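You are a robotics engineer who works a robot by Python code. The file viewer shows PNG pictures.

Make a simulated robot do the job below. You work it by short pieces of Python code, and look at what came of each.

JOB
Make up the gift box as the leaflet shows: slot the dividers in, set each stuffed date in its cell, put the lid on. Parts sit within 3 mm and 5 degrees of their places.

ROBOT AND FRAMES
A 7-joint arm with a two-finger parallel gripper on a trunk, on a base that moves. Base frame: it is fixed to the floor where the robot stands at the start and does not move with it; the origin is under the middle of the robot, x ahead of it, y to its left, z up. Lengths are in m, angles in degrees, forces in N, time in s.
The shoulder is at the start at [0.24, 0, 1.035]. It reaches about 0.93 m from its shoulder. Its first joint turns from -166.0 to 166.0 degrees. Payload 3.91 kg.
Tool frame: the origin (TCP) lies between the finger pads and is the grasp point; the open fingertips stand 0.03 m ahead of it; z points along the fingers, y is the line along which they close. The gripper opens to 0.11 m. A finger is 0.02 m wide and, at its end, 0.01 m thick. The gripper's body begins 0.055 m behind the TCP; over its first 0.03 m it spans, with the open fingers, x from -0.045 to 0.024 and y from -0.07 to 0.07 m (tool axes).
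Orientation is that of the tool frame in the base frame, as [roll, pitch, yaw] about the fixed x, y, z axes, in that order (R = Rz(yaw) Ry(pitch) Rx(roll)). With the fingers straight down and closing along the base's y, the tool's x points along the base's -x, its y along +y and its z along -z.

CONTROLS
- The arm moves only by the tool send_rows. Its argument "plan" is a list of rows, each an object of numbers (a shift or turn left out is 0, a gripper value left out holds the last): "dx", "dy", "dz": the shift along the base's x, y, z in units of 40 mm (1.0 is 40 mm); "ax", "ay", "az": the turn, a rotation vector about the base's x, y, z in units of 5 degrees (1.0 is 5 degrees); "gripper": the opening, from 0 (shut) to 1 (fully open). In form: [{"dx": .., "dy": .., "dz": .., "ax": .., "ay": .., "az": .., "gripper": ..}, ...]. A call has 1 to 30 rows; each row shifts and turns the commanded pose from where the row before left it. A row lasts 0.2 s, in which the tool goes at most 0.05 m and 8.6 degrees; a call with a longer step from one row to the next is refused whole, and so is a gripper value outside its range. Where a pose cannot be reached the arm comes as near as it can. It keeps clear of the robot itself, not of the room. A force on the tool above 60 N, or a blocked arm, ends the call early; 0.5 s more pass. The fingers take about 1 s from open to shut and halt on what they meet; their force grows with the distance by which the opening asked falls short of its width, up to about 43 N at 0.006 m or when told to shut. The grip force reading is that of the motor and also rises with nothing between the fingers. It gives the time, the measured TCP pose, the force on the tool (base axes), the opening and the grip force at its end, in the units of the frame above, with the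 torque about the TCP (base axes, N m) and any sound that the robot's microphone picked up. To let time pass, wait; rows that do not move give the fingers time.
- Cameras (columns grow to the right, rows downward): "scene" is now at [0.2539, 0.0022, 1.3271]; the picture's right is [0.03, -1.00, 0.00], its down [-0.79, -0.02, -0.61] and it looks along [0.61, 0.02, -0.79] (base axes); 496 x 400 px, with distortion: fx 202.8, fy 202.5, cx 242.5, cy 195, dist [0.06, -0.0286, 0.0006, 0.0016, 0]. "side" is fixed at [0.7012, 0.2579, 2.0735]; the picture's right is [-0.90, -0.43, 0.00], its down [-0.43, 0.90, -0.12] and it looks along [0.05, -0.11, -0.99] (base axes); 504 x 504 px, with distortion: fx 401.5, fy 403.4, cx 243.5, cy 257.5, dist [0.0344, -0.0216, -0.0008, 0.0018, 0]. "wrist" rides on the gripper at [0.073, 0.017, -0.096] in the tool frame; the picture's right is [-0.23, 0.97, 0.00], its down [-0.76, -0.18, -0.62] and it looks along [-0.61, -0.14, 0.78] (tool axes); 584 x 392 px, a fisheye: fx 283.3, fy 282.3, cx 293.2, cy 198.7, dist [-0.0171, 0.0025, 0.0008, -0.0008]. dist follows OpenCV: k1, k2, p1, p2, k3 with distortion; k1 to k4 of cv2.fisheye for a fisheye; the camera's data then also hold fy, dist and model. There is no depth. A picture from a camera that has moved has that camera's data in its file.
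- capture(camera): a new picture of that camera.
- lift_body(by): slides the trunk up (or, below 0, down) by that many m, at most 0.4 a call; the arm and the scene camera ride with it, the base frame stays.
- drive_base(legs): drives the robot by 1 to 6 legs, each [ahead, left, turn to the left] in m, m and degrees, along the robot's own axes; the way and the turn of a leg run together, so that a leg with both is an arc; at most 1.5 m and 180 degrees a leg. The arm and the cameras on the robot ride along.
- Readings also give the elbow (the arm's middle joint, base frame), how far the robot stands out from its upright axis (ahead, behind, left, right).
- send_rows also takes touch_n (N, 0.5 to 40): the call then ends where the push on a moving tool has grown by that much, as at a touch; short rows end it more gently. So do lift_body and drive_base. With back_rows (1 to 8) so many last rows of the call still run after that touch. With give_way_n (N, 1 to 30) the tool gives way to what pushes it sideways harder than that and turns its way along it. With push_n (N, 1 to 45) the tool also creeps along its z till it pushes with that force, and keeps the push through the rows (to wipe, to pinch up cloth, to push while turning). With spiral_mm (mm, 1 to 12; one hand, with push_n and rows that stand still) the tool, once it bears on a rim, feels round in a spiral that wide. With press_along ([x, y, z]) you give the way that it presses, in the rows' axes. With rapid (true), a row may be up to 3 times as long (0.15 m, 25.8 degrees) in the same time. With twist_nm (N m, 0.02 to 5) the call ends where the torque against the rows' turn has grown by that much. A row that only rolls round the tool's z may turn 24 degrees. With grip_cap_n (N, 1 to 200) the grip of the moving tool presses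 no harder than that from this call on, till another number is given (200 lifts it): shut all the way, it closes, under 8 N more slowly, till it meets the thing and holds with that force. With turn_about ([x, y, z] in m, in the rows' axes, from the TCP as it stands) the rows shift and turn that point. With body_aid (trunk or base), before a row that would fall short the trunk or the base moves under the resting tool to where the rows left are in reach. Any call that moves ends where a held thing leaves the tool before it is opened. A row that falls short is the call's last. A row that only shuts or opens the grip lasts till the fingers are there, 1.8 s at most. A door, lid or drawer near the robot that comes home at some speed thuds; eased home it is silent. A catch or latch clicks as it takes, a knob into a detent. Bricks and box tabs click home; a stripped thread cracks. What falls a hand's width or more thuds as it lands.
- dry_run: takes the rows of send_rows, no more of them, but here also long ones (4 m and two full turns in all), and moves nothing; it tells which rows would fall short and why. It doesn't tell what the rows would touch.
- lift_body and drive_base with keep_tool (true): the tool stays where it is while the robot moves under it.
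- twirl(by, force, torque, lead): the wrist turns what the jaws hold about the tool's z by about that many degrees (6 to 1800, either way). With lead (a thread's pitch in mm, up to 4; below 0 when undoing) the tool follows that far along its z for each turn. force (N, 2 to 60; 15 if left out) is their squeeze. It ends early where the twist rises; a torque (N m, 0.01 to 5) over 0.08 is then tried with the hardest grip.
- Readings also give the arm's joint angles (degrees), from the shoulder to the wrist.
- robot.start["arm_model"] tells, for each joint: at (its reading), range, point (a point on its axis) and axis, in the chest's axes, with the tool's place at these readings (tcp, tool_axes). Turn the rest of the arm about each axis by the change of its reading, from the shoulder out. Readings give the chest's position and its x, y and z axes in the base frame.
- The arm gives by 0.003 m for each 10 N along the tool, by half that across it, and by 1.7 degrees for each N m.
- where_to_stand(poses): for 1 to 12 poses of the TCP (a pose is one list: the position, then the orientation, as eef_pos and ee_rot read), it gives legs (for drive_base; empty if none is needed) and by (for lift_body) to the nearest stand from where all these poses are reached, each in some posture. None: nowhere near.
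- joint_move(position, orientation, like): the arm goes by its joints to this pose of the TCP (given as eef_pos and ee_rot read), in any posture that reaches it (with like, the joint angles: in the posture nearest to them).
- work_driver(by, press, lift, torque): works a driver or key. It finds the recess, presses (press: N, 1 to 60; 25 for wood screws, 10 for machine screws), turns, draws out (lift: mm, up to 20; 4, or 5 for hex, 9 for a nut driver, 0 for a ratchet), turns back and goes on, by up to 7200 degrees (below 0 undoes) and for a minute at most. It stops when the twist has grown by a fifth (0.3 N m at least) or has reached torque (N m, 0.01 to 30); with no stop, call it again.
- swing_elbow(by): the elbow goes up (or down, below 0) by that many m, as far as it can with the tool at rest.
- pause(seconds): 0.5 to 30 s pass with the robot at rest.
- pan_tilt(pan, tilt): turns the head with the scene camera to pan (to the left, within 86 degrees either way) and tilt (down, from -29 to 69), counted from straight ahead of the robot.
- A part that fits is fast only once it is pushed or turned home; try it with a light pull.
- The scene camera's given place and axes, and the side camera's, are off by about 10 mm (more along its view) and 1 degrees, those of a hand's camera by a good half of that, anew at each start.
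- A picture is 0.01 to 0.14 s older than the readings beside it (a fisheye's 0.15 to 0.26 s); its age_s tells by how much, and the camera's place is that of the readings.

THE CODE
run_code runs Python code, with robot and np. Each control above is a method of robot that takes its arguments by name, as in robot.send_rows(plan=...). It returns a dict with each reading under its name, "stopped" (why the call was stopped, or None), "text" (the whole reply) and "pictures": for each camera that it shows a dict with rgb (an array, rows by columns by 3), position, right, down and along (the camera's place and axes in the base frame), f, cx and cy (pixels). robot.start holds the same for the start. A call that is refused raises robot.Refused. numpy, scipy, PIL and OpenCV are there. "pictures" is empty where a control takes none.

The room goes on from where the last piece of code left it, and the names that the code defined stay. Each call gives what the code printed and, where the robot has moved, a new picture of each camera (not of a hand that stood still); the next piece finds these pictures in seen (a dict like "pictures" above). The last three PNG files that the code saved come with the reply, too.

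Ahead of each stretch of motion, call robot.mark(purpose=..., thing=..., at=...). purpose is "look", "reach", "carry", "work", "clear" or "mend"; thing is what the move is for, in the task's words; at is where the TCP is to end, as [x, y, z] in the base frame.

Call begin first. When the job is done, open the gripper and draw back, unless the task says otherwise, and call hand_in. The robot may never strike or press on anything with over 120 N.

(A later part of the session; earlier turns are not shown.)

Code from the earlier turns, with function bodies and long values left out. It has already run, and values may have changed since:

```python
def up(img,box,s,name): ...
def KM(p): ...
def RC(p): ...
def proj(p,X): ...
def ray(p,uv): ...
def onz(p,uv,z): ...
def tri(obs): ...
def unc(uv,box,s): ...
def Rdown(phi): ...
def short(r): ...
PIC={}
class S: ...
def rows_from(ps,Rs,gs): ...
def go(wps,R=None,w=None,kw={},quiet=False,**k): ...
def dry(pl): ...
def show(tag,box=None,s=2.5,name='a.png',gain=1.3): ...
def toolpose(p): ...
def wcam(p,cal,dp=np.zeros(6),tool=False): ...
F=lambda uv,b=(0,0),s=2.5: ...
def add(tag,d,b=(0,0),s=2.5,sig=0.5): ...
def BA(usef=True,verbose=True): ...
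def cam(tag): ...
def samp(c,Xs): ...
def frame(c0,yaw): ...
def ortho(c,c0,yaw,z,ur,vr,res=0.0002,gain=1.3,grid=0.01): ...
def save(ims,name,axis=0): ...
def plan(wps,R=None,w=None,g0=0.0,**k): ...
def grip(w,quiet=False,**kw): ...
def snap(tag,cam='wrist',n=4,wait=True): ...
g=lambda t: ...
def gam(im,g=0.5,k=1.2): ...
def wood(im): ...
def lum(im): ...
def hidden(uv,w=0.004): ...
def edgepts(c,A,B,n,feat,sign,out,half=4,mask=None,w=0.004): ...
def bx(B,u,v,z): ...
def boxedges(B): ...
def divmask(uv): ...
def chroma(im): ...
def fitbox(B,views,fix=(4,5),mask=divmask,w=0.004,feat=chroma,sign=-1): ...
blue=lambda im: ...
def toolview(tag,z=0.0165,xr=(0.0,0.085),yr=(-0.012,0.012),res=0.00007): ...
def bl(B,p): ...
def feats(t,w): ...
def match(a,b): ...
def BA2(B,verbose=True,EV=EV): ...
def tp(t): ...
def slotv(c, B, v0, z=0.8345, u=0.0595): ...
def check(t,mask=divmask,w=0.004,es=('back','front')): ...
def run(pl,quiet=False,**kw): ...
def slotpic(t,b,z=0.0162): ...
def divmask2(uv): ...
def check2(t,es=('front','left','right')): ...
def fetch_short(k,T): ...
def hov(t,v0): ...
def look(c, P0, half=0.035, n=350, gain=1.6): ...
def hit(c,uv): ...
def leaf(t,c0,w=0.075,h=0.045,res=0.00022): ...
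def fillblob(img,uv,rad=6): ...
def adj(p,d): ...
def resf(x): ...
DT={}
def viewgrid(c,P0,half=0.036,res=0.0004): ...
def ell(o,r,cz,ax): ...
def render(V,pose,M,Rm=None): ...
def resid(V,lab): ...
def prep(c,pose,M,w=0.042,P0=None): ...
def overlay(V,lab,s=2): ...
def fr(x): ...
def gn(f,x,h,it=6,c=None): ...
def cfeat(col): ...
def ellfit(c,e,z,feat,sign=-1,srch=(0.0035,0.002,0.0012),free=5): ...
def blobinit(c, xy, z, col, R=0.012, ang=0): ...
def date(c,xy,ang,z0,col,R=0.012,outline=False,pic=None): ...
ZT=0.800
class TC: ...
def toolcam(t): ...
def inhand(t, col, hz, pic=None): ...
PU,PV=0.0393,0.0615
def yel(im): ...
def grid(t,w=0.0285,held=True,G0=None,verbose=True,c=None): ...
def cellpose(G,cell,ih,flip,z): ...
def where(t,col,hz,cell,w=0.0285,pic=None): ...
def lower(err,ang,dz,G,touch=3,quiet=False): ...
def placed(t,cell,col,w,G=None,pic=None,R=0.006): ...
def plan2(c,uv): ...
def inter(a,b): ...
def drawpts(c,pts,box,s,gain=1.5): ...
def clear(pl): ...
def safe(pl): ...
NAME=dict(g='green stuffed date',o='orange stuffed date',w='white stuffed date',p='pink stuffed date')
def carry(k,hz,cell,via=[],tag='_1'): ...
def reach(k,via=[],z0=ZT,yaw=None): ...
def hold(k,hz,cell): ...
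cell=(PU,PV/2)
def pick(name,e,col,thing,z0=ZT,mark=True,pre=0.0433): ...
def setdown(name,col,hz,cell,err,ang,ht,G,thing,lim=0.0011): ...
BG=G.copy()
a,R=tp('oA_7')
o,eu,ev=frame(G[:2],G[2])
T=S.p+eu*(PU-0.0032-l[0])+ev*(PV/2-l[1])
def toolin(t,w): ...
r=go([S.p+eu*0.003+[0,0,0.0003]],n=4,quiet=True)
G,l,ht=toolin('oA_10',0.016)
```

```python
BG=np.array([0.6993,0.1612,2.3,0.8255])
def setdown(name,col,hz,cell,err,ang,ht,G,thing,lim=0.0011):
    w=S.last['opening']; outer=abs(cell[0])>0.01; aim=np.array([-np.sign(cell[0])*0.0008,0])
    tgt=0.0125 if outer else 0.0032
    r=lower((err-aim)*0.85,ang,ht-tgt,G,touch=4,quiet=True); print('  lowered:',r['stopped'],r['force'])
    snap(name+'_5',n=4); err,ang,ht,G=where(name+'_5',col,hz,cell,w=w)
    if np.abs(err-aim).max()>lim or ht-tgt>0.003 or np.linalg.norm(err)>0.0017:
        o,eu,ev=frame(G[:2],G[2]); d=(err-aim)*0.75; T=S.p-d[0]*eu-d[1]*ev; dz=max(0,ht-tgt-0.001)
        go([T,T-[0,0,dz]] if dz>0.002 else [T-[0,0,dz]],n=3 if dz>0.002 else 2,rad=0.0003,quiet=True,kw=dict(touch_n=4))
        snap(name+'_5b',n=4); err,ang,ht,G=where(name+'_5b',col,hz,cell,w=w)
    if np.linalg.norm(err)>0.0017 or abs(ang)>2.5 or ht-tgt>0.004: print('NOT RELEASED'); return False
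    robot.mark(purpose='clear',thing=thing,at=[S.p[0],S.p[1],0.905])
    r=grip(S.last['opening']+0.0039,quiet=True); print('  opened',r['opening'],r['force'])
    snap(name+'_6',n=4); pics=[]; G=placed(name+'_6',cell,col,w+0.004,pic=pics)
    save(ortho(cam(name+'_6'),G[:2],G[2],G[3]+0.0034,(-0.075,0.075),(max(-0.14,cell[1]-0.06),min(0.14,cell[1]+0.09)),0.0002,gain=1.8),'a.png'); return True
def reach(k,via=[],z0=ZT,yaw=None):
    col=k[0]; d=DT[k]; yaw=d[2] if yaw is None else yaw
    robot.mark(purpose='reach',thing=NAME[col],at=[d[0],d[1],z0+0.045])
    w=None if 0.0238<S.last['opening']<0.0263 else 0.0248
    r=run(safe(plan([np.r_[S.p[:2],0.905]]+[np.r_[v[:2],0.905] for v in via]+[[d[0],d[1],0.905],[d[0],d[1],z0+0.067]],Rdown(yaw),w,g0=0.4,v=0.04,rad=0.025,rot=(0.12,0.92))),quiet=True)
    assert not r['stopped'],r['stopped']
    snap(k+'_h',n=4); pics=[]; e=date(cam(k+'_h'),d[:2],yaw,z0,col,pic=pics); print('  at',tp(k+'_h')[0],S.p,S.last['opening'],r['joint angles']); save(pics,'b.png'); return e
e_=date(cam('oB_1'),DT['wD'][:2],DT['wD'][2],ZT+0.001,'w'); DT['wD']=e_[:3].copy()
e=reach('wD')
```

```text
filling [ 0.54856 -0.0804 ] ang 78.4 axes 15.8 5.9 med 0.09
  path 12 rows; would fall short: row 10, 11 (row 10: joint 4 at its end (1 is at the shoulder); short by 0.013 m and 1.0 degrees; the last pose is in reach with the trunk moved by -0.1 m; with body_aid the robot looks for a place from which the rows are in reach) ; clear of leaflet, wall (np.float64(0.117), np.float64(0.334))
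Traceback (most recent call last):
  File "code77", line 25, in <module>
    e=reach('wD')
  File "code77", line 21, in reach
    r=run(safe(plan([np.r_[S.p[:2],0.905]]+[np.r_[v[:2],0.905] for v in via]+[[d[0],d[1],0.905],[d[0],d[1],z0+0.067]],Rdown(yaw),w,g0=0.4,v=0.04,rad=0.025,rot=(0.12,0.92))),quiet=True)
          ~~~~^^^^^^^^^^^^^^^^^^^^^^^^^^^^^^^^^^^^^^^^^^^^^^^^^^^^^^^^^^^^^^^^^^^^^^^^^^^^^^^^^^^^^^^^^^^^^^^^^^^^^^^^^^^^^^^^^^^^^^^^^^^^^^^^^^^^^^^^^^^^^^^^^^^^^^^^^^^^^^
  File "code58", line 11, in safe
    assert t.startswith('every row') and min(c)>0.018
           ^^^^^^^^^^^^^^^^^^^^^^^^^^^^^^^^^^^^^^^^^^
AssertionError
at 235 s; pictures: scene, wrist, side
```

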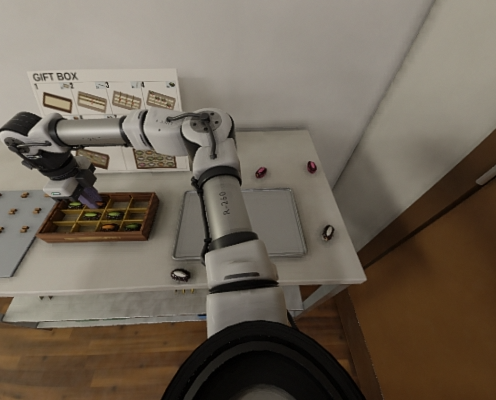

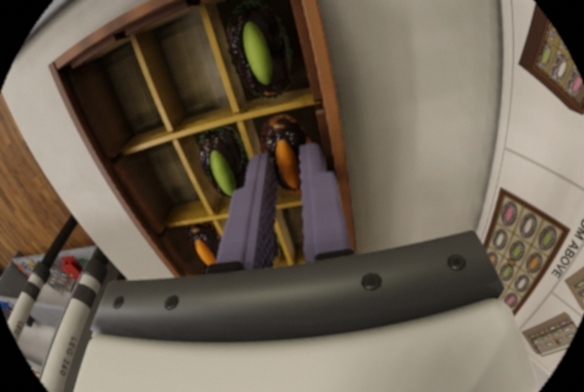

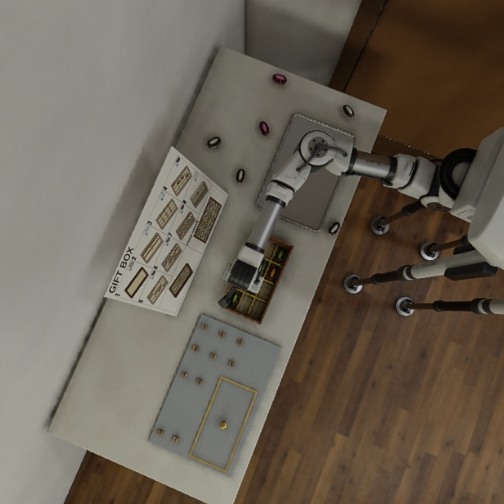

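```python
e=reach('wB',via=[[0.80,-0.10]]); hz=pick('wB',e,'w',NAME['w']); cell=(PU,-PV/2); hold('wB',hz,cell)
```

```text
path 17 rows; every row is in reach ; clear of leaflet, wall (np.float64(0.021), np.float64(0.047))
  filling [ 1.01796 -0.16773] ang 54.7 axes 15.9 5.6 med 0.10
  at [ 1.0178 -0.1683  0.8667] [ 1.0177 -0.1679  0.867 ] 0.0249 [22.7, 95.6, -93.6, 58.6, -83.5, 89.7, -19.0]
   ran z 0.8437 cmd 0.8433 [-0.05, -0.03, -0.02] 0.0249
  filling [-0.00039 -0.00019] ang -0.5 axes 15.9 5.5 med 0.09
   ran z 0.8436 cmd 0.8422 [0.37, 1.07, 2.57] 0.025
  filling [-0.00062 -0.0001 ] ang -0.3 axes 16.0 5.5 med 0.09
  grip: opening 0.022 force 5.1 [-0.3, 0.1, 4.7]
  filling [-0.0002   0.00001] ang 0.3 axes 16.0 5.5 med 0.10
  filling [-0.00015  0.00001] ang 0.4 axes 15.9 5.4 med 0.09
  hold 0.022 0.022 5.9 creep mm 0.05
at 247 s; pictures: scene, wrist, side, b.png
```

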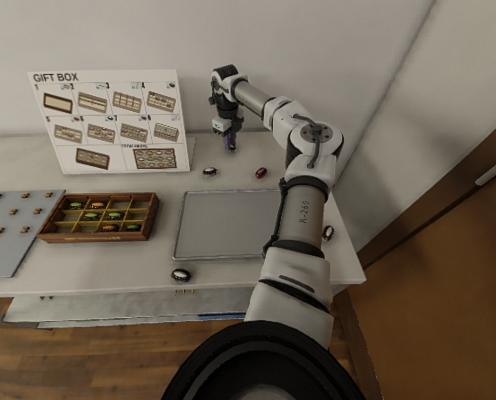

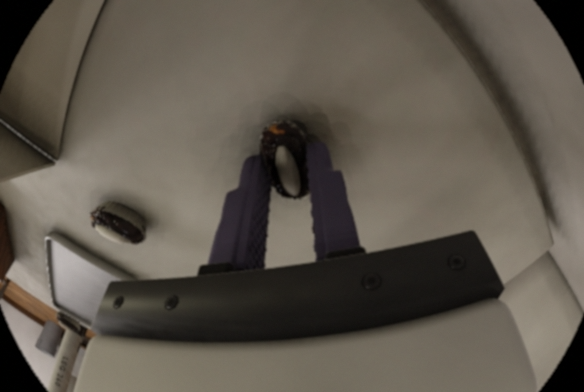

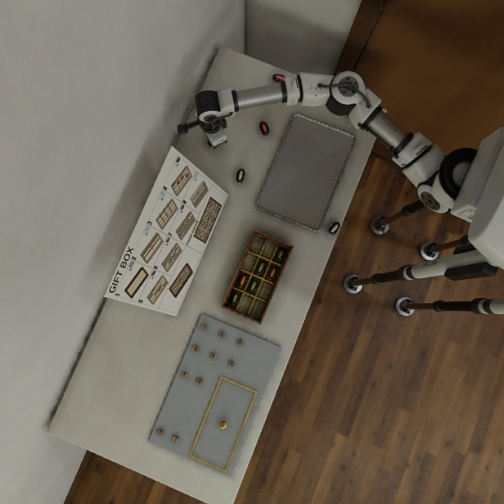

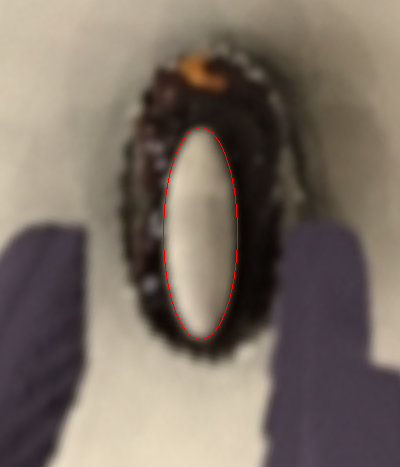

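```python
res_=carry('wB',hz,cell,via=[[0.82,-0.15]],tag='_3')
setdown('wB','w',hz,cell,*res_,NAME['w'])
G=grid('wB_6',0.026); placed('wB_6',(PU,PV/2),'o',0.026,G=G);
```

```text
filling [-0.00015  0.00001] ang 0.4 axes 15.9 5.4 med 0.09
  path 21 rows; every row is in reach ; clear of leaflet, wall (np.float64(0.035), np.float64(0.047))
  opening 0.022
  grid [0.69927 0.16149 2.29297 0.82508] n 71 54 med 0.09
  filling [-0.00002  0.00006] ang -0.4 axes 16.0 5.6 med 0.10
  date off its place: du -0.24 dv -0.66 ang -0.3; tips over dividers 25.6
  lowered: None [0.3, 0.3, 3.3]
  grid [0.70011 0.16188 2.2373  0.82416] n 71 54 med 0.09
  filling [-0.00001  0.00007] ang -0.3 axes 15.9 5.6 med 0.10
  date off its place: du -0.43 dv -0.83 ang -0.2; tips over dividers 13.1
  opened 0.0258 [1.7, -0.2, 3.1]
  grid [0.70159 0.16138 3.25998 0.82436] n 73 53 med 0.08
  filling [0.73968 0.1313 ] ang 92.7 axes 16.0 5.6 med 0.09
  placed w (39,-31): du -2.99 dv -1.45 ang -0.6
  grid [0.70159 0.16138 3.25998 0.82436] n 73 53 med 0.08
  filling [0.73798 0.19291] ang 94.6 axes 15.9 5.5 med 0.08
  placed o (39,31): du -1.18 dv -1.34 ang 1.3
at 255 s; pictures: scene, wrist, side, a.png
```

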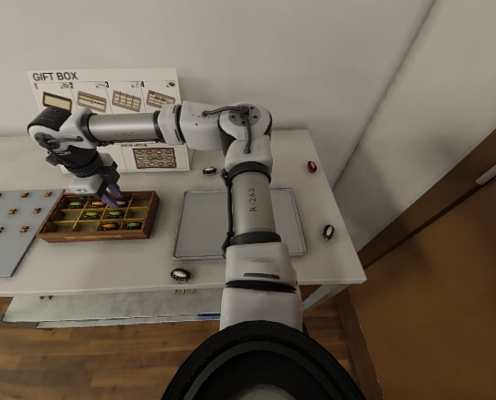

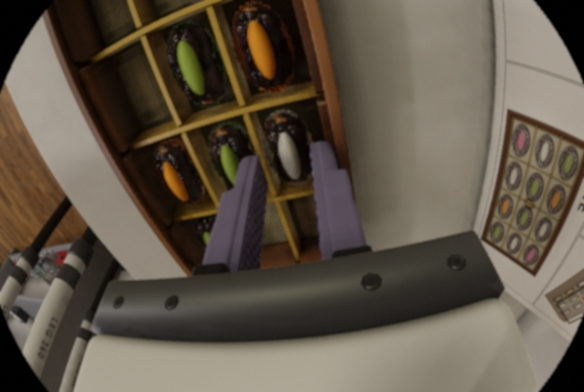

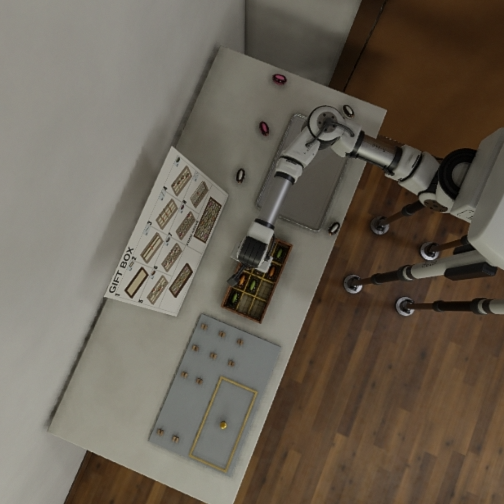

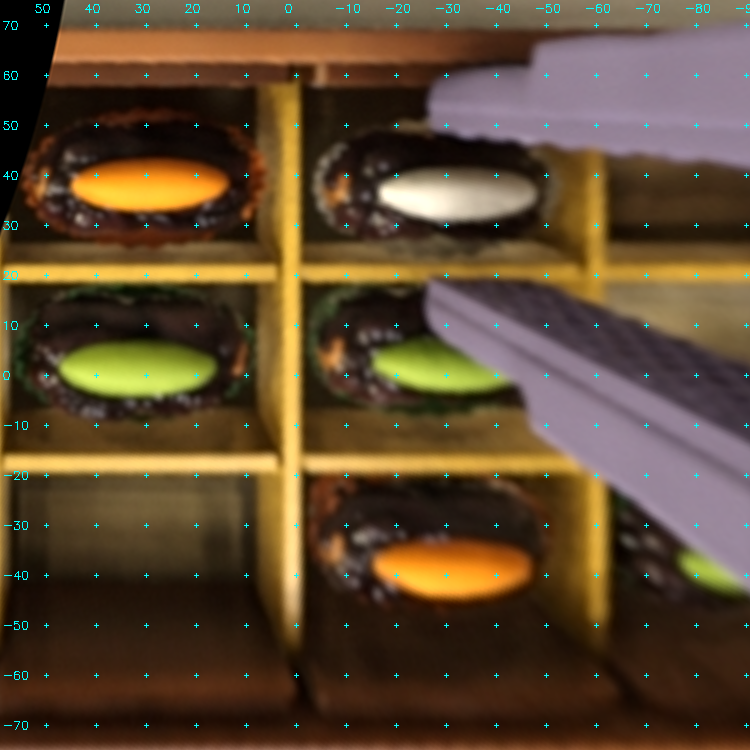

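```python
BG=G.copy(); BG[3]=0.8253
def toolin(t,w,col):
    snap(t,n=4); G=grid(t,w); a,R=tp(t); l=bl(G,a); print('  tool',np.round((l[:2]-cell)*1e3,2),'tips %.1f'%((a[2]-0.03-G[3])*1e3),'opening',S.last['opening'],S.last['mean force']); placed(t,cell,col,w,G=G); return G,l[:2]-cell,a[2]-0.03-G[3]
a,R=tp('wB_6'); l=bl(G,a)[:2]-cell; print(l*1e3); o,eu,ev=frame(G[:2],G[2])
robot.mark(purpose='mend',thing=NAME['w'],at=bx(G,*cell,0.859).tolist())
T=S.p+eu*(-0.003-l[0])+ev*(-0.0014-l[1])+[0,0,0.002]
r=go([T],Rdown(G[2]+90),n=2,quiet=True)
r=grip(0.0150,quiet=True); print(r['opening'])
r=go([np.r_[S.p[:2],0.8592]],n=6,quiet=True,kw=dict(touch_n=3.5)); print(r['stopped'],r['force'])
G,l,ht=toolin('wB_7',0.016,'w')
```

```text
[-3.2895 -0.7216]
0.0156
None [0.4, -0.5, -0.7]
  grid [0.70194 0.16067 3.22775 0.82515] n 67 53 med 0.09
  tool [-3.61 -1.81] tips 5.5 opening 0.0156 [-0.21, -0.14, 0.05]
  filling [0.73997 0.13058] ang 92.2 axes 16.0 5.5 med 0.12
  placed w (39,-31): du -3.03 dv -1.44 ang -1.0
at 259 s; pictures: scene, wrist, side
```

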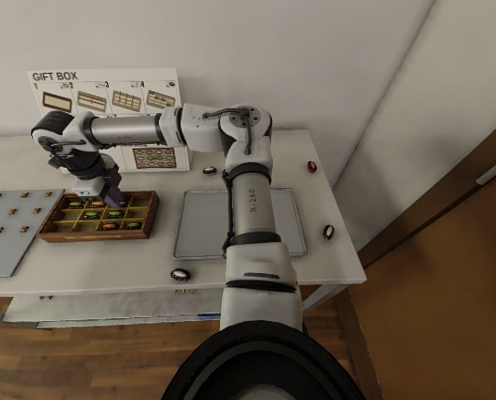

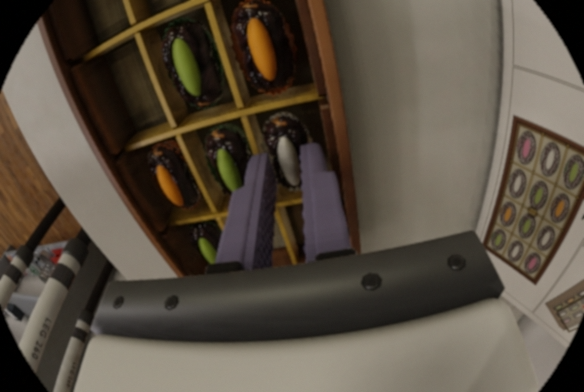

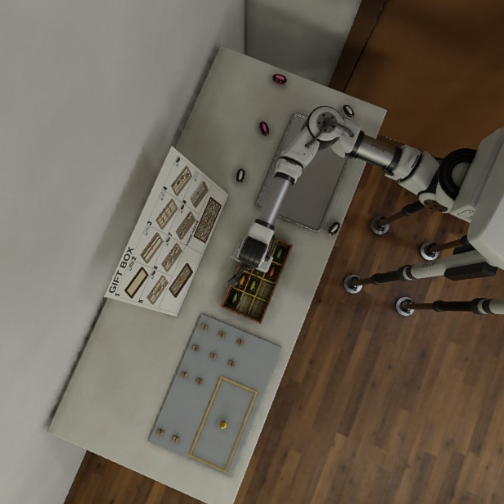

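```python
T1=S.p+[0,0,-0.0013]+eu*0.0004; T2=T1+eu*0.0032+ev*0.0015
r=run((np.array([T1,T1+(T2-T1)*0.25,T1+(T2-T1)*0.55,T1+(T2-T1)*0.85,T2]),[S.R]*5,[S.g]*5),quiet=True); print(r['stopped'],r['force'])
G,l,ht=toolin('wB_8',0.016,'w')
save(ortho(cam('wB_8'),G[:2],G[2],G[3]+0.0034,(-0.075,0.075),(-0.09,0.06),0.0002,gain=1.8),'a.png')
```

```text
None [4.0, 0.8, 13.4]
  grid [0.70157 0.16065 3.21239 0.82475] n 66 54 med 0.10
  tool [1.13 0.63] tips 9.1 opening 0.0139 [2.97, 1.09, 12.58]
  filling [0.73939 0.12947] ang 92.4 axes 16.2 5.3 med 0.20
  placed w (39,-31): du -3.28 dv -2.49 ang -0.8
at 261 s; pictures: scene, wrist, side, a.png
```

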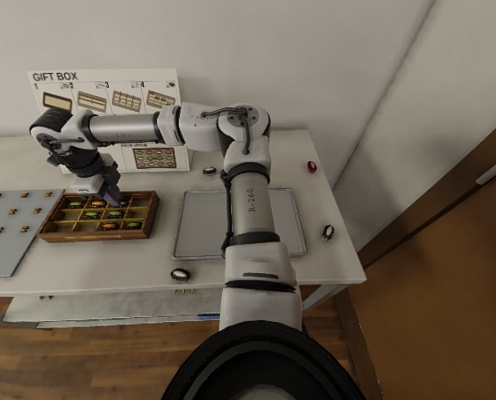

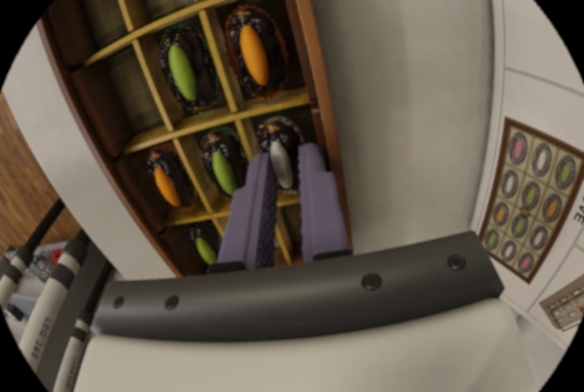

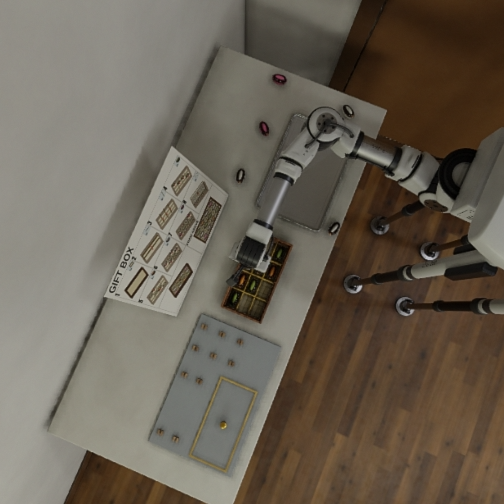

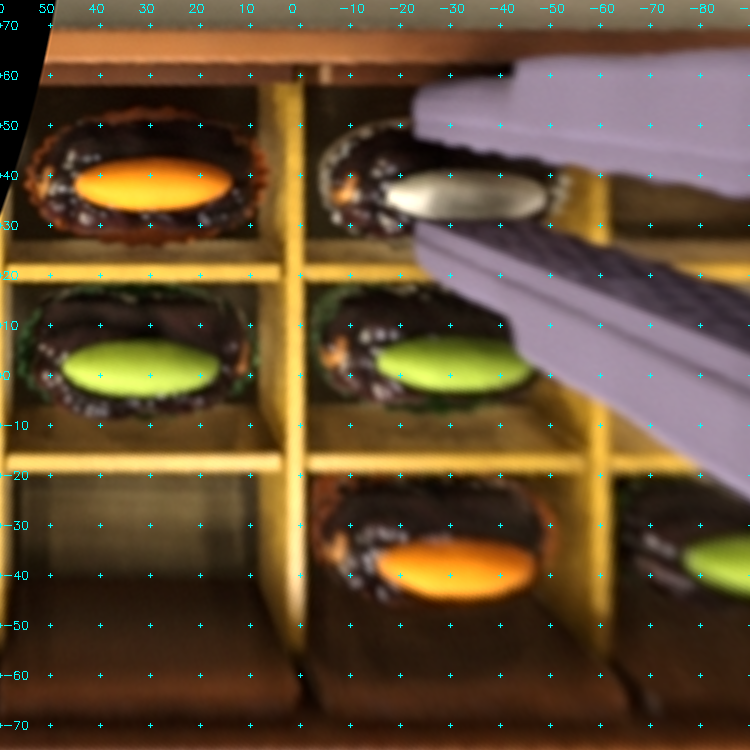

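```python
up(gam(PIC['wB_7']['rgb'],0.6,1.5),(230,90,360,210),5,'b.png'); up(gam(PIC['wB_8']['rgb'],0.6,1.5),(230,90,360,210),5,'c.png')
r=go([S.p+[0,0,0.013]],n=6,quiet=True); print(r['stopped'],r['force'])
G,l,ht=toolin('wB_9',0.016,'w')
save(ortho(cam('wB_9'),G[:2],G[2],G[3]+0.0034,(-0.075,0.075),(-0.09,0.06),0.0002,gain=1.8),'a.png')
```

```text
None [-0.1, -0.2, 0.2]
  grid [0.70092 0.16074 3.2476  0.82449] n 66 54 med 0.10
  tool [0.28 0.57] tips 16.8 opening 0.0146 [-0.49, 0.32, 0.01]
  filling [0.74011 0.13004] ang 92.3 axes 16.0 5.6 med 0.12
  placed w (39,-31): du -1.91 dv -2.12 ang -1.0
at 263 s; pictures: scene, wrist, side, b.png, c.png, a.png
```

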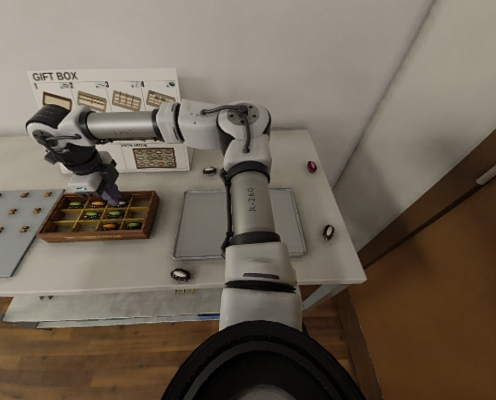

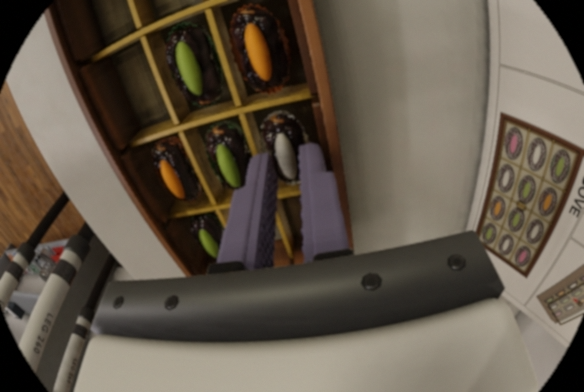

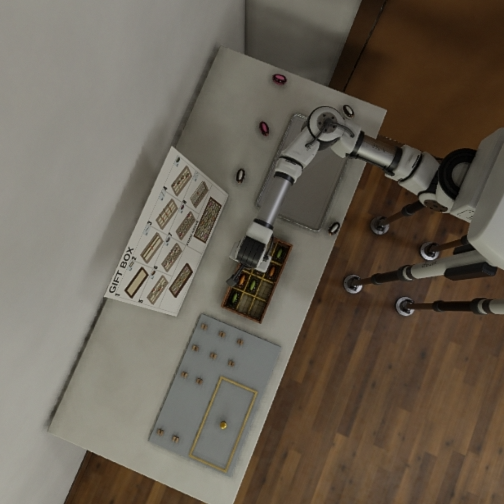

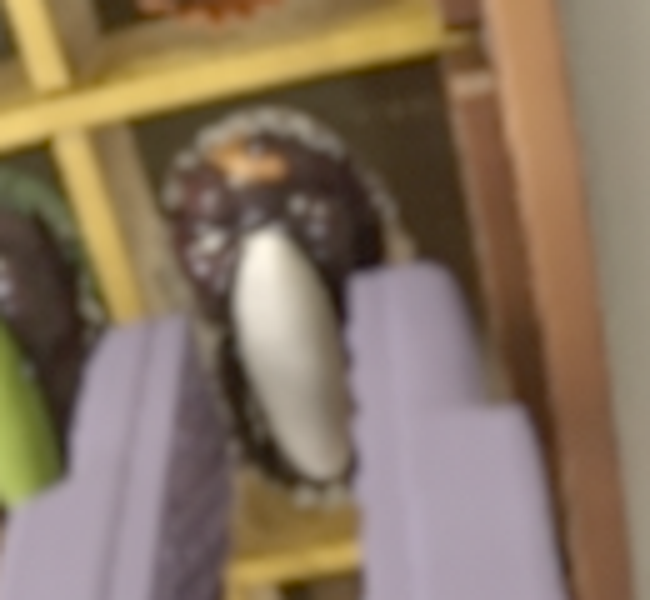

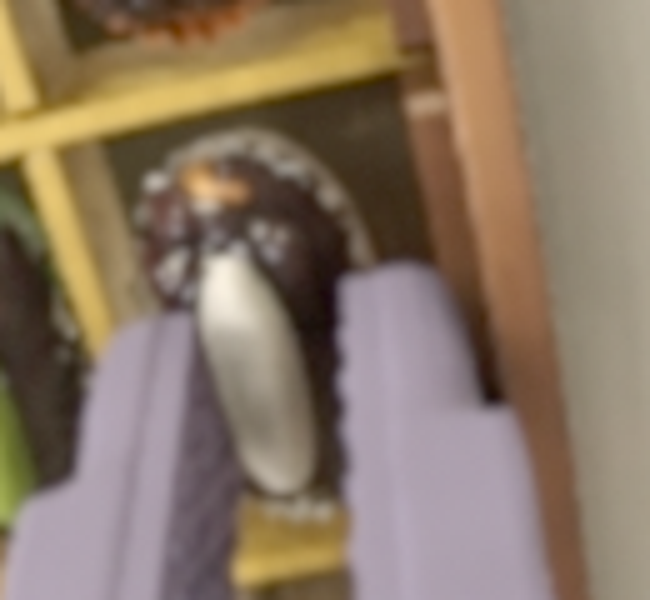

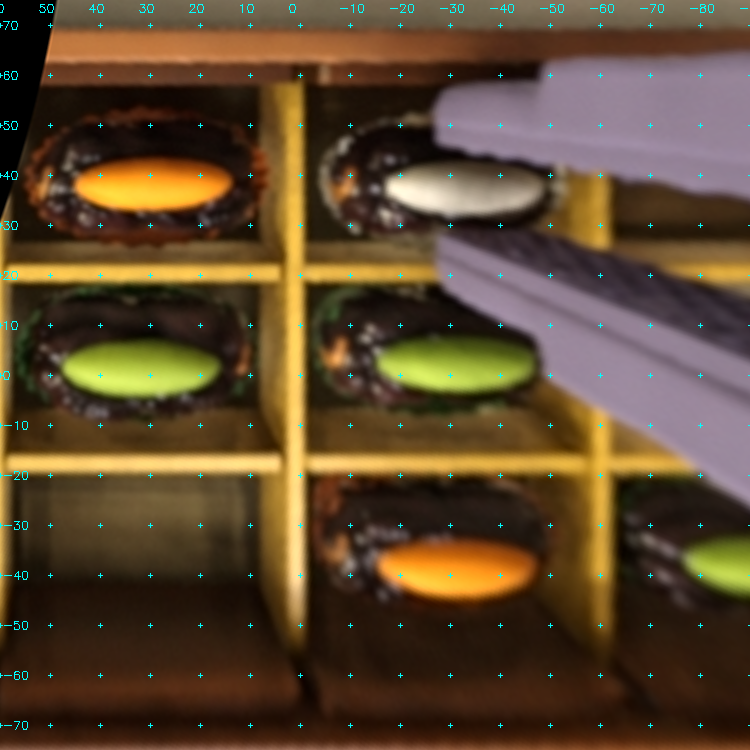

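```python
def placed(t,cell,col,w,G=None,pic=None,R=0.006):
    G=grid(t,w,held=True) if G is None else G
    e=date(cam(t),bx(G,*cell,0)[:2],G[2]+90,G[3]-0.0181,col,R=R,pic=pic); l=bl(G,[e[0],e[1],0]); S.d=l[:2]-cell
    print('  placed %s (%.0f,%.0f): du %.2f dv %.2f ang %.1f'%(col,cell[0]*1e3,cell[1]*1e3,(l[0]-cell[0])*1e3,(l[1]-cell[1])*1e3,(e[2]-G[2])%180-90)); return G
d=np.array([-0.0019,-0.0021])
T=S.p+eu*(d[0]-l[0])+ev*(d[1]-l[1])-[0,0,ht-0.0075]
r=go([S.p+(T-S.p)*[1,1,0.4],T],n=5,rad=0.002,quiet=True,kw=dict(touch_n=3.5)); print(r['stopped'],r['force'])
G,l,ht=toolin('wB_10',0.015,'w'); print((S.d-l)*1e3)
```

```text
None [0.4, 0.7, 0.3]
  grid [0.7012  0.16131 3.2299  0.82529] n 67 53 med 0.10
  tool [-2.24 -1.63] tips 7.2 opening 0.0146 [0.32, -0.11, -0.17]
  filling [0.7403 0.1309] ang 91.6 axes 15.9 5.4 med 0.11
  placed w (39,-31): du -1.97 dv -1.81 ang -1.6
[ 0.2731 -0.1856]
at 265 s; pictures: scene, wrist, side
```

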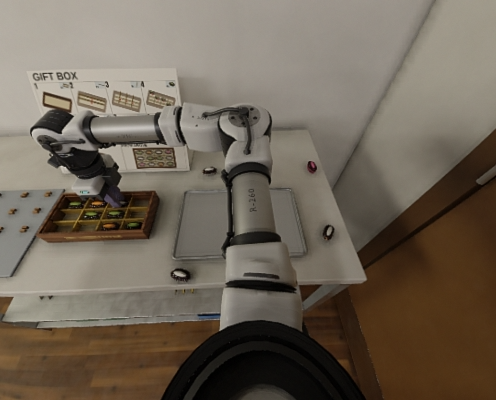

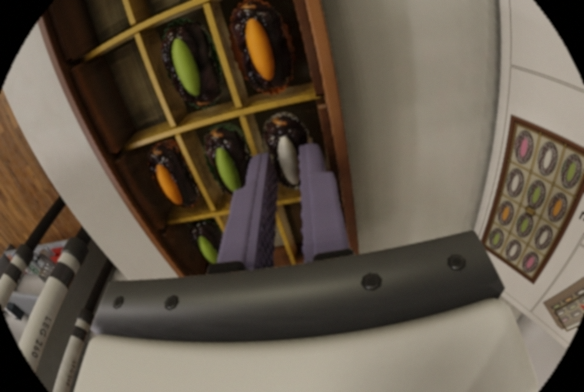

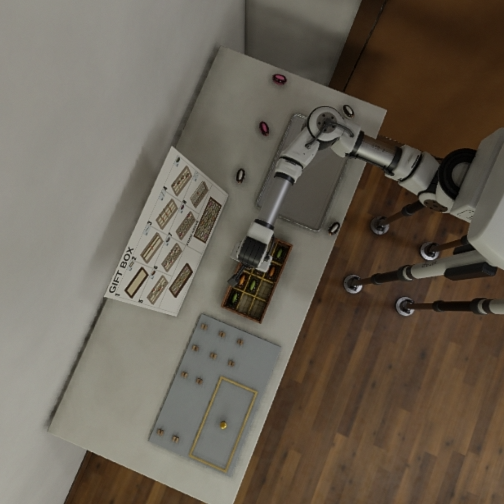

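```python
for i,dz in enumerate([0.0016,0.0008,0.0007,0.0007]):
    r=go([S.p-[0,0,dz]+eu*0.5*(S.d-l)[0]],n=1,quiet=True)
    G,l,ht=toolin('wB_11',0.015,'w')
    if S.last['mean force'][2]>0.7: break
```

```text
grid [0.70156 0.16081 3.20633 0.8246 ] n 66 53 med 0.10
  tool [-2.31 -1.59] tips 6.3 opening 0.0146 [0.03, -0.45, -0.18]
  filling [0.74073 0.13018] ang 91.9 axes 15.9 5.4 med 0.11
  placed w (39,-31): du -1.90 dv -2.02 ang -1.3
  grid [0.70112 0.16089 3.2574  0.8244 ] n 67 53 med 0.10
  tool [-2.27 -1.66] tips 5.2 opening 0.0147 [0.11, 0.17, 0.41]
  filling [0.73962 0.13023] ang 92.4 axes 15.8 5.5 med 0.13
  placed w (39,-31): du -2.60 dv -2.04 ang -0.9
  grid [0.70109 0.16096 3.25999 0.82442] n 67 53 med 0.10
  tool [-2.29 -1.62] tips 4.9 opening 0.0148 [0.06, 0.45, 1.47]
  filling [0.73959 0.13035] ang 92.3 axes 16.0 5.5 med 0.10
  placed w (39,-31): du -2.61 dv -2.00 ang -1.0
at 268 s; pictures: scene, wrist, side
```

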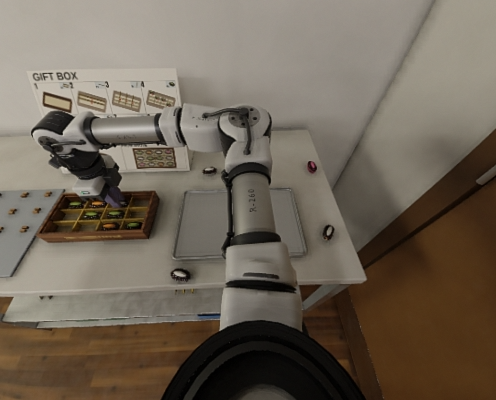

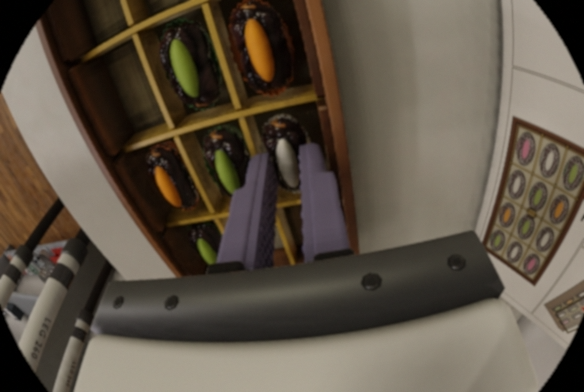

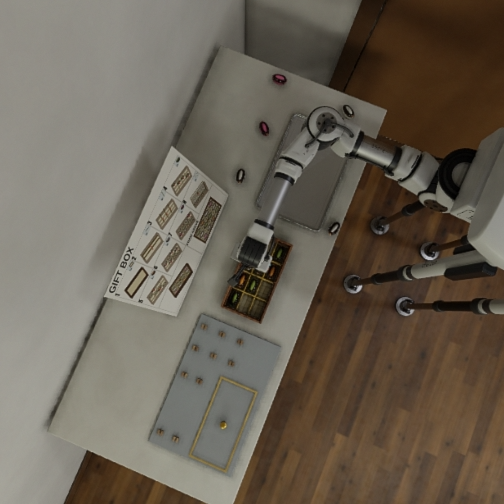

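```python
r=go([S.p+eu*0.0015+ev*0.0012+[0,0,0.0003]],n=4,quiet=True,kw=dict(touch_n=3.5)); print(r['stopped'],r['force'])
G,l,ht=toolin('wB_12',0.015,'w')
```

```text
None [-0.1, -0.7, 1.6]
  grid [0.70155 0.16161 3.23974 0.82522] n 66 54 med 0.10
  tool [-0.95 -0.66] tips 5.0 opening 0.0146 [-0.76, 0.42, 0.87]
  filling [0.74124 0.13089] ang 91.6 axes 15.9 5.4 med 0.16
  placed w (39,-31): du -1.41 dv -2.16 ang -1.7
at 269 s; pictures: scene, wrist, side
```

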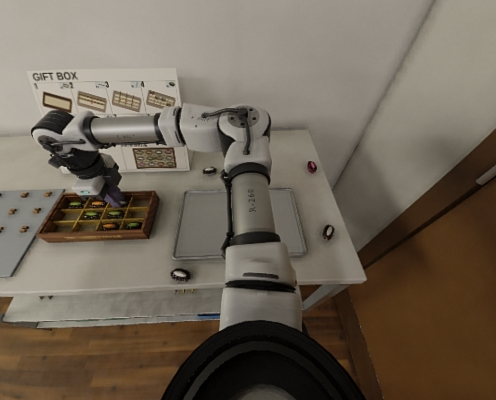

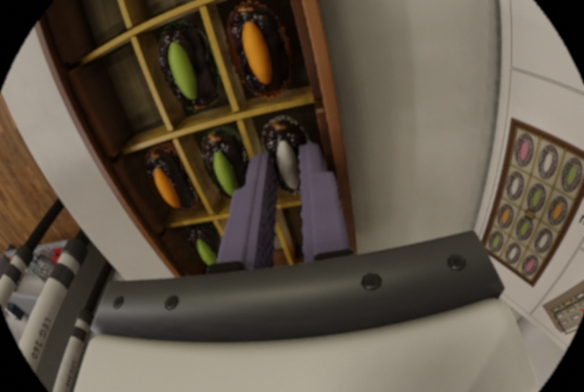

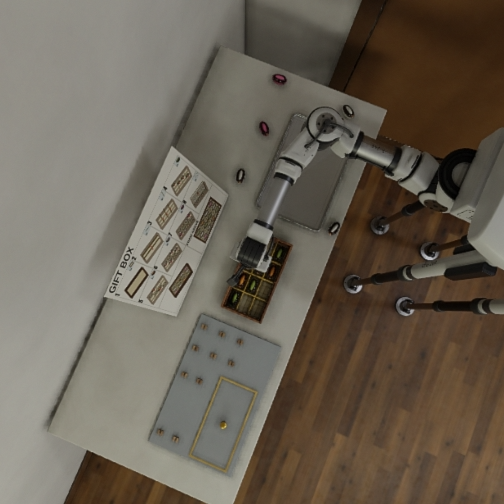

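```python
r=go([S.p+eu*0.0015+[0,0,0.0001]],n=4,quiet=True,kw=dict(touch_n=3.5)); print(r['stopped'],r['force'])
G,l,ht=toolin('wB_13',0.015,'w')
r=go([S.p+[0,0,0.008]],n=4,quiet=True); print(r['stopped'],r['force'])
G,l,ht=toolin('wB_14',0.015,'w')
save(ortho(cam('wB_14'),G[:2],G[2],G[3]+0.0034,(-0.075,0.075),(-0.09,0.06),0.0002,gain=1.8),'a.png')
```

```text
None [-0.9, 0.2, 2.1]
  grid [0.70116 0.1607  3.20665 0.82568] n 66 54 med 0.10
  tool [ 0.03 -0.57] tips 4.8 opening 0.0146 [-0.96, 0.1, 1.9]
  filling [0.74178 0.12994] ang 91.6 axes 15.9 5.4 med 0.15
  placed w (39,-31): du -0.46 dv -2.24 ang -1.6
None [0.7, 0.4, 0.2]
  grid [0.7014  0.16149 3.14545 0.82484] n 65 54 med 0.10
  tool [ 0.74 -0.59] tips 12.6 opening 0.0144 [0.17, 0.04, 0.11]
  filling [0.74203 0.13057] ang 91.5 axes 16.0 5.5 med 0.15
  placed w (39,-31): du -0.43 dv -2.35 ang -1.6
at 273 s; pictures: scene, wrist, side, a.png
```

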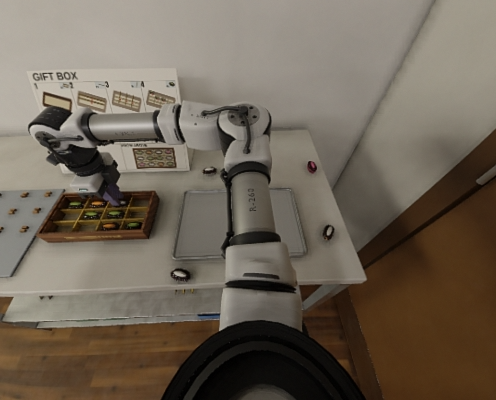

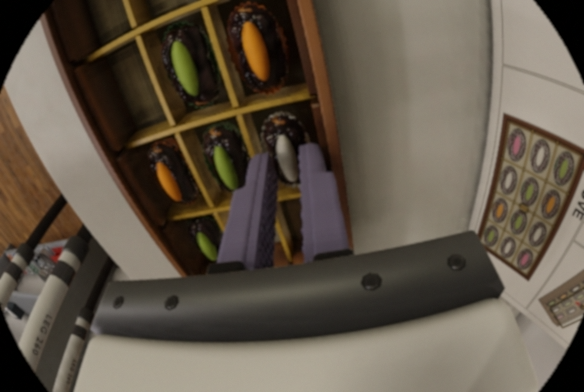

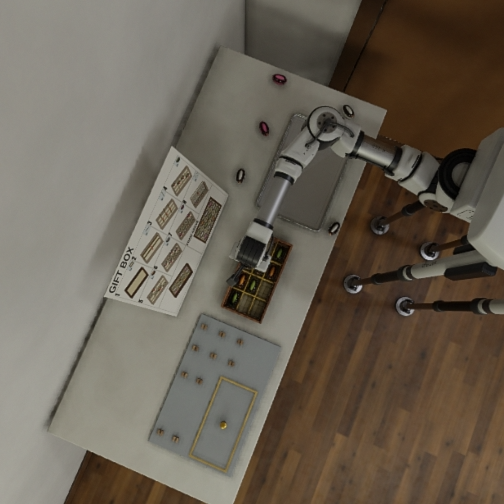

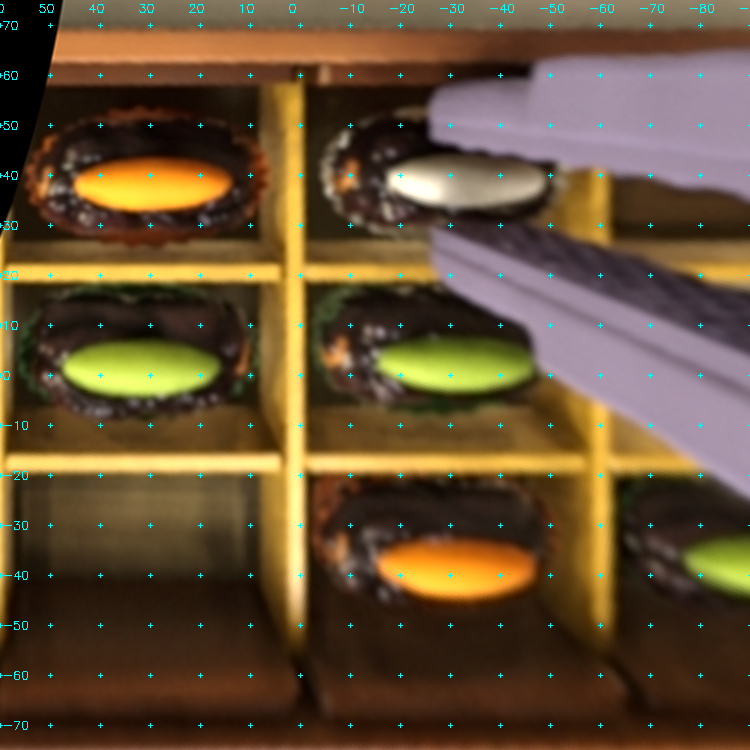

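```python
o,eu,ev=frame(G[:2],G[2])
T=S.p+eu*(-0.0004-l[0])+ev*(-0.0335-l[1])
r=go([T,T-[0,0,ht-0.0040]],w=0.003,n=7,rad=0.004,quiet=True,kw=dict(touch_n=3.5)); print(r['stopped'],r['force'])
G,l,ht=toolin('wB_15',0.004,'w'); d0=S.d.copy()
for i,dv in enumerate([0.003,0.0015,0.0015,0.0015,0.001]):
    step=min(dv,-S.d[1]+0.0002) if S.d[1]-d0[1]>0.0004 else dv
    r=go([S.p+ev*step],n=2,quiet=True,kw=dict(touch_n=3.5)); print(r['stopped'])
    G,l,ht=toolin('wB_16',0.004,'w')
    if S.d[1]>-0.0008 or r['stopped'] or S.last['mean force'][2]>1.5: break
save(ortho(cam('wB_16'),G[:2],G[2],G[3]+0.0034,(-0.075,0.075),(-0.11,0.04),0.0002,gain=1.8),'a.png')
```

```text
None [-0.4, 0.3, -0.1]
  grid [0.70159 0.16158 3.2928  0.82411] n 69 45 med 0.08
  tool [  0.11 -34.17] tips 5.2 opening 0.0031 [-0.14, 0.03, 0.34]
  filling [0.74263 0.13012] ang 92.9 axes 16.0 5.6 med 0.08
  placed w (39,-31): du -0.14 dv -3.01 ang -0.4
None
  grid [0.7009  0.1609  3.23627 0.8238 ] n 66 45 med 0.08
  tool [ -0.66 -31.32] tips 4.2 opening 0.0031 [-0.34, 0.04, -0.51]
  filling [0.74185 0.1295 ] ang 92.7 axes 16.0 5.5 med 0.08
  placed w (39,-31): du -0.19 dv -2.91 ang -0.5
None
  grid [0.70078 0.16064 3.26426 0.82395] n 68 45 med 0.08
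  tool [ -0.5  -29.73] tips 4.4 opening 0.0031 [0.33, 0.14, -0.1]
  filling [0.74178 0.12926] ang 92.6 axes 16.0 5.6 med 0.09
  placed w (39,-31): du -0.16 dv -2.91 ang -0.7
None
  grid [0.70158 0.16107 3.09734 0.8242 ] n 68 49 med 0.09
  tool [ -0.48 -27.66] tips 4.4 opening 0.0031 [0.23, -0.46, -0.06]
  filling [0.74188 0.13108] ang 92.2 axes 16.0 5.5 med 0.09
  placed w (39,-31): du -0.68 dv -1.37 ang -0.9
None
  grid [0.70161 0.16072 3.33371 0.8258 ] n 68 49 med 0.10
  tool [ -0.52 -26.81] tips 4.0 opening 0.0031 [0.03, -0.21, -0.05]
  filling [0.74186 0.13195] ang 92.2 axes 16.0 5.5 med 0.08
  placed w (39,-31): du -0.79 dv -0.31 ang -1.2
at 280 s; pictures: scene, wrist, side, a.png
```

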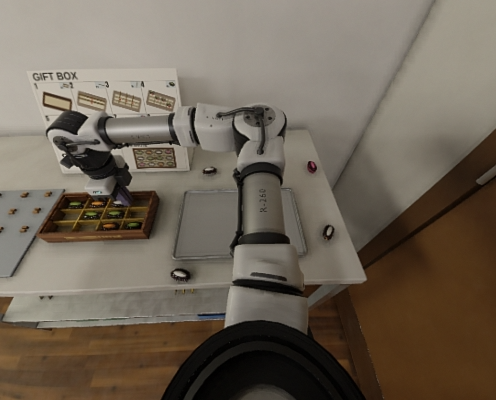

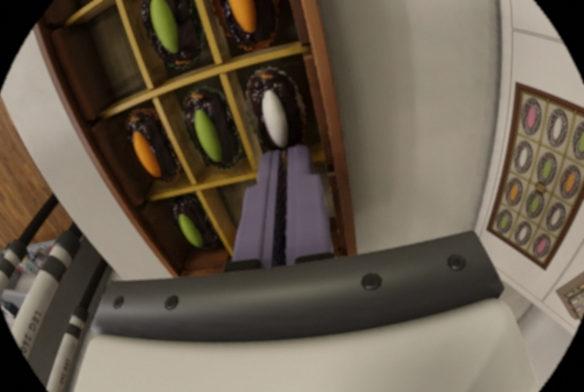

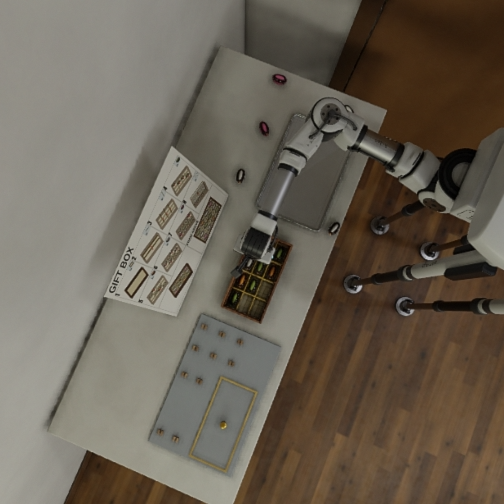

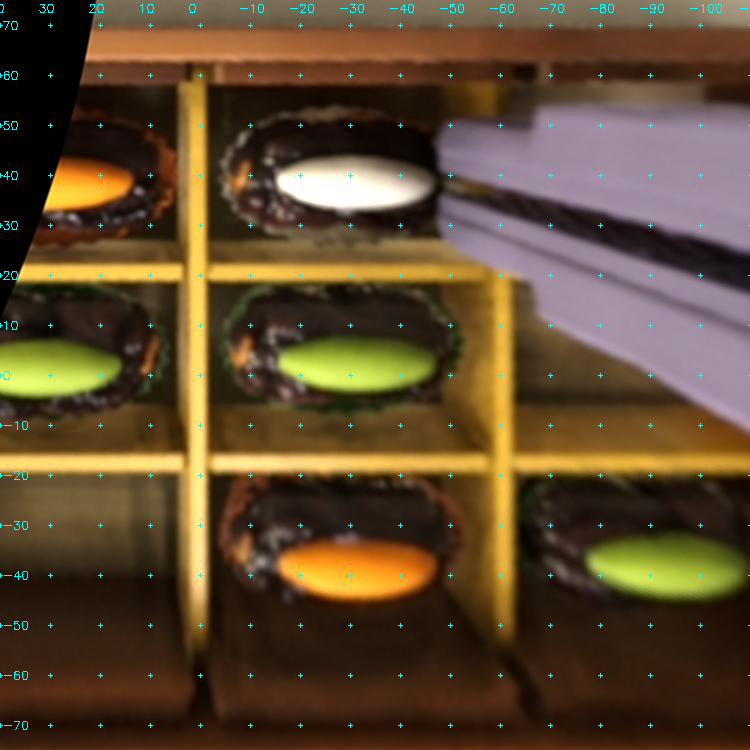

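```python
a=robot.capture(camera='side')['pictures']['side']['rgb']; b=robot.capture(camera='scene')['pictures']['scene']['rgb']
from PIL import Image
Image.fromarray(a).resize((1008,1008),Image.LANCZOS).save('a.png'); Image.fromarray(b).resize((992,800),Image.LANCZOS).save('b.png')
```

```text
at 280 s; pictures: a.png, b.png
```

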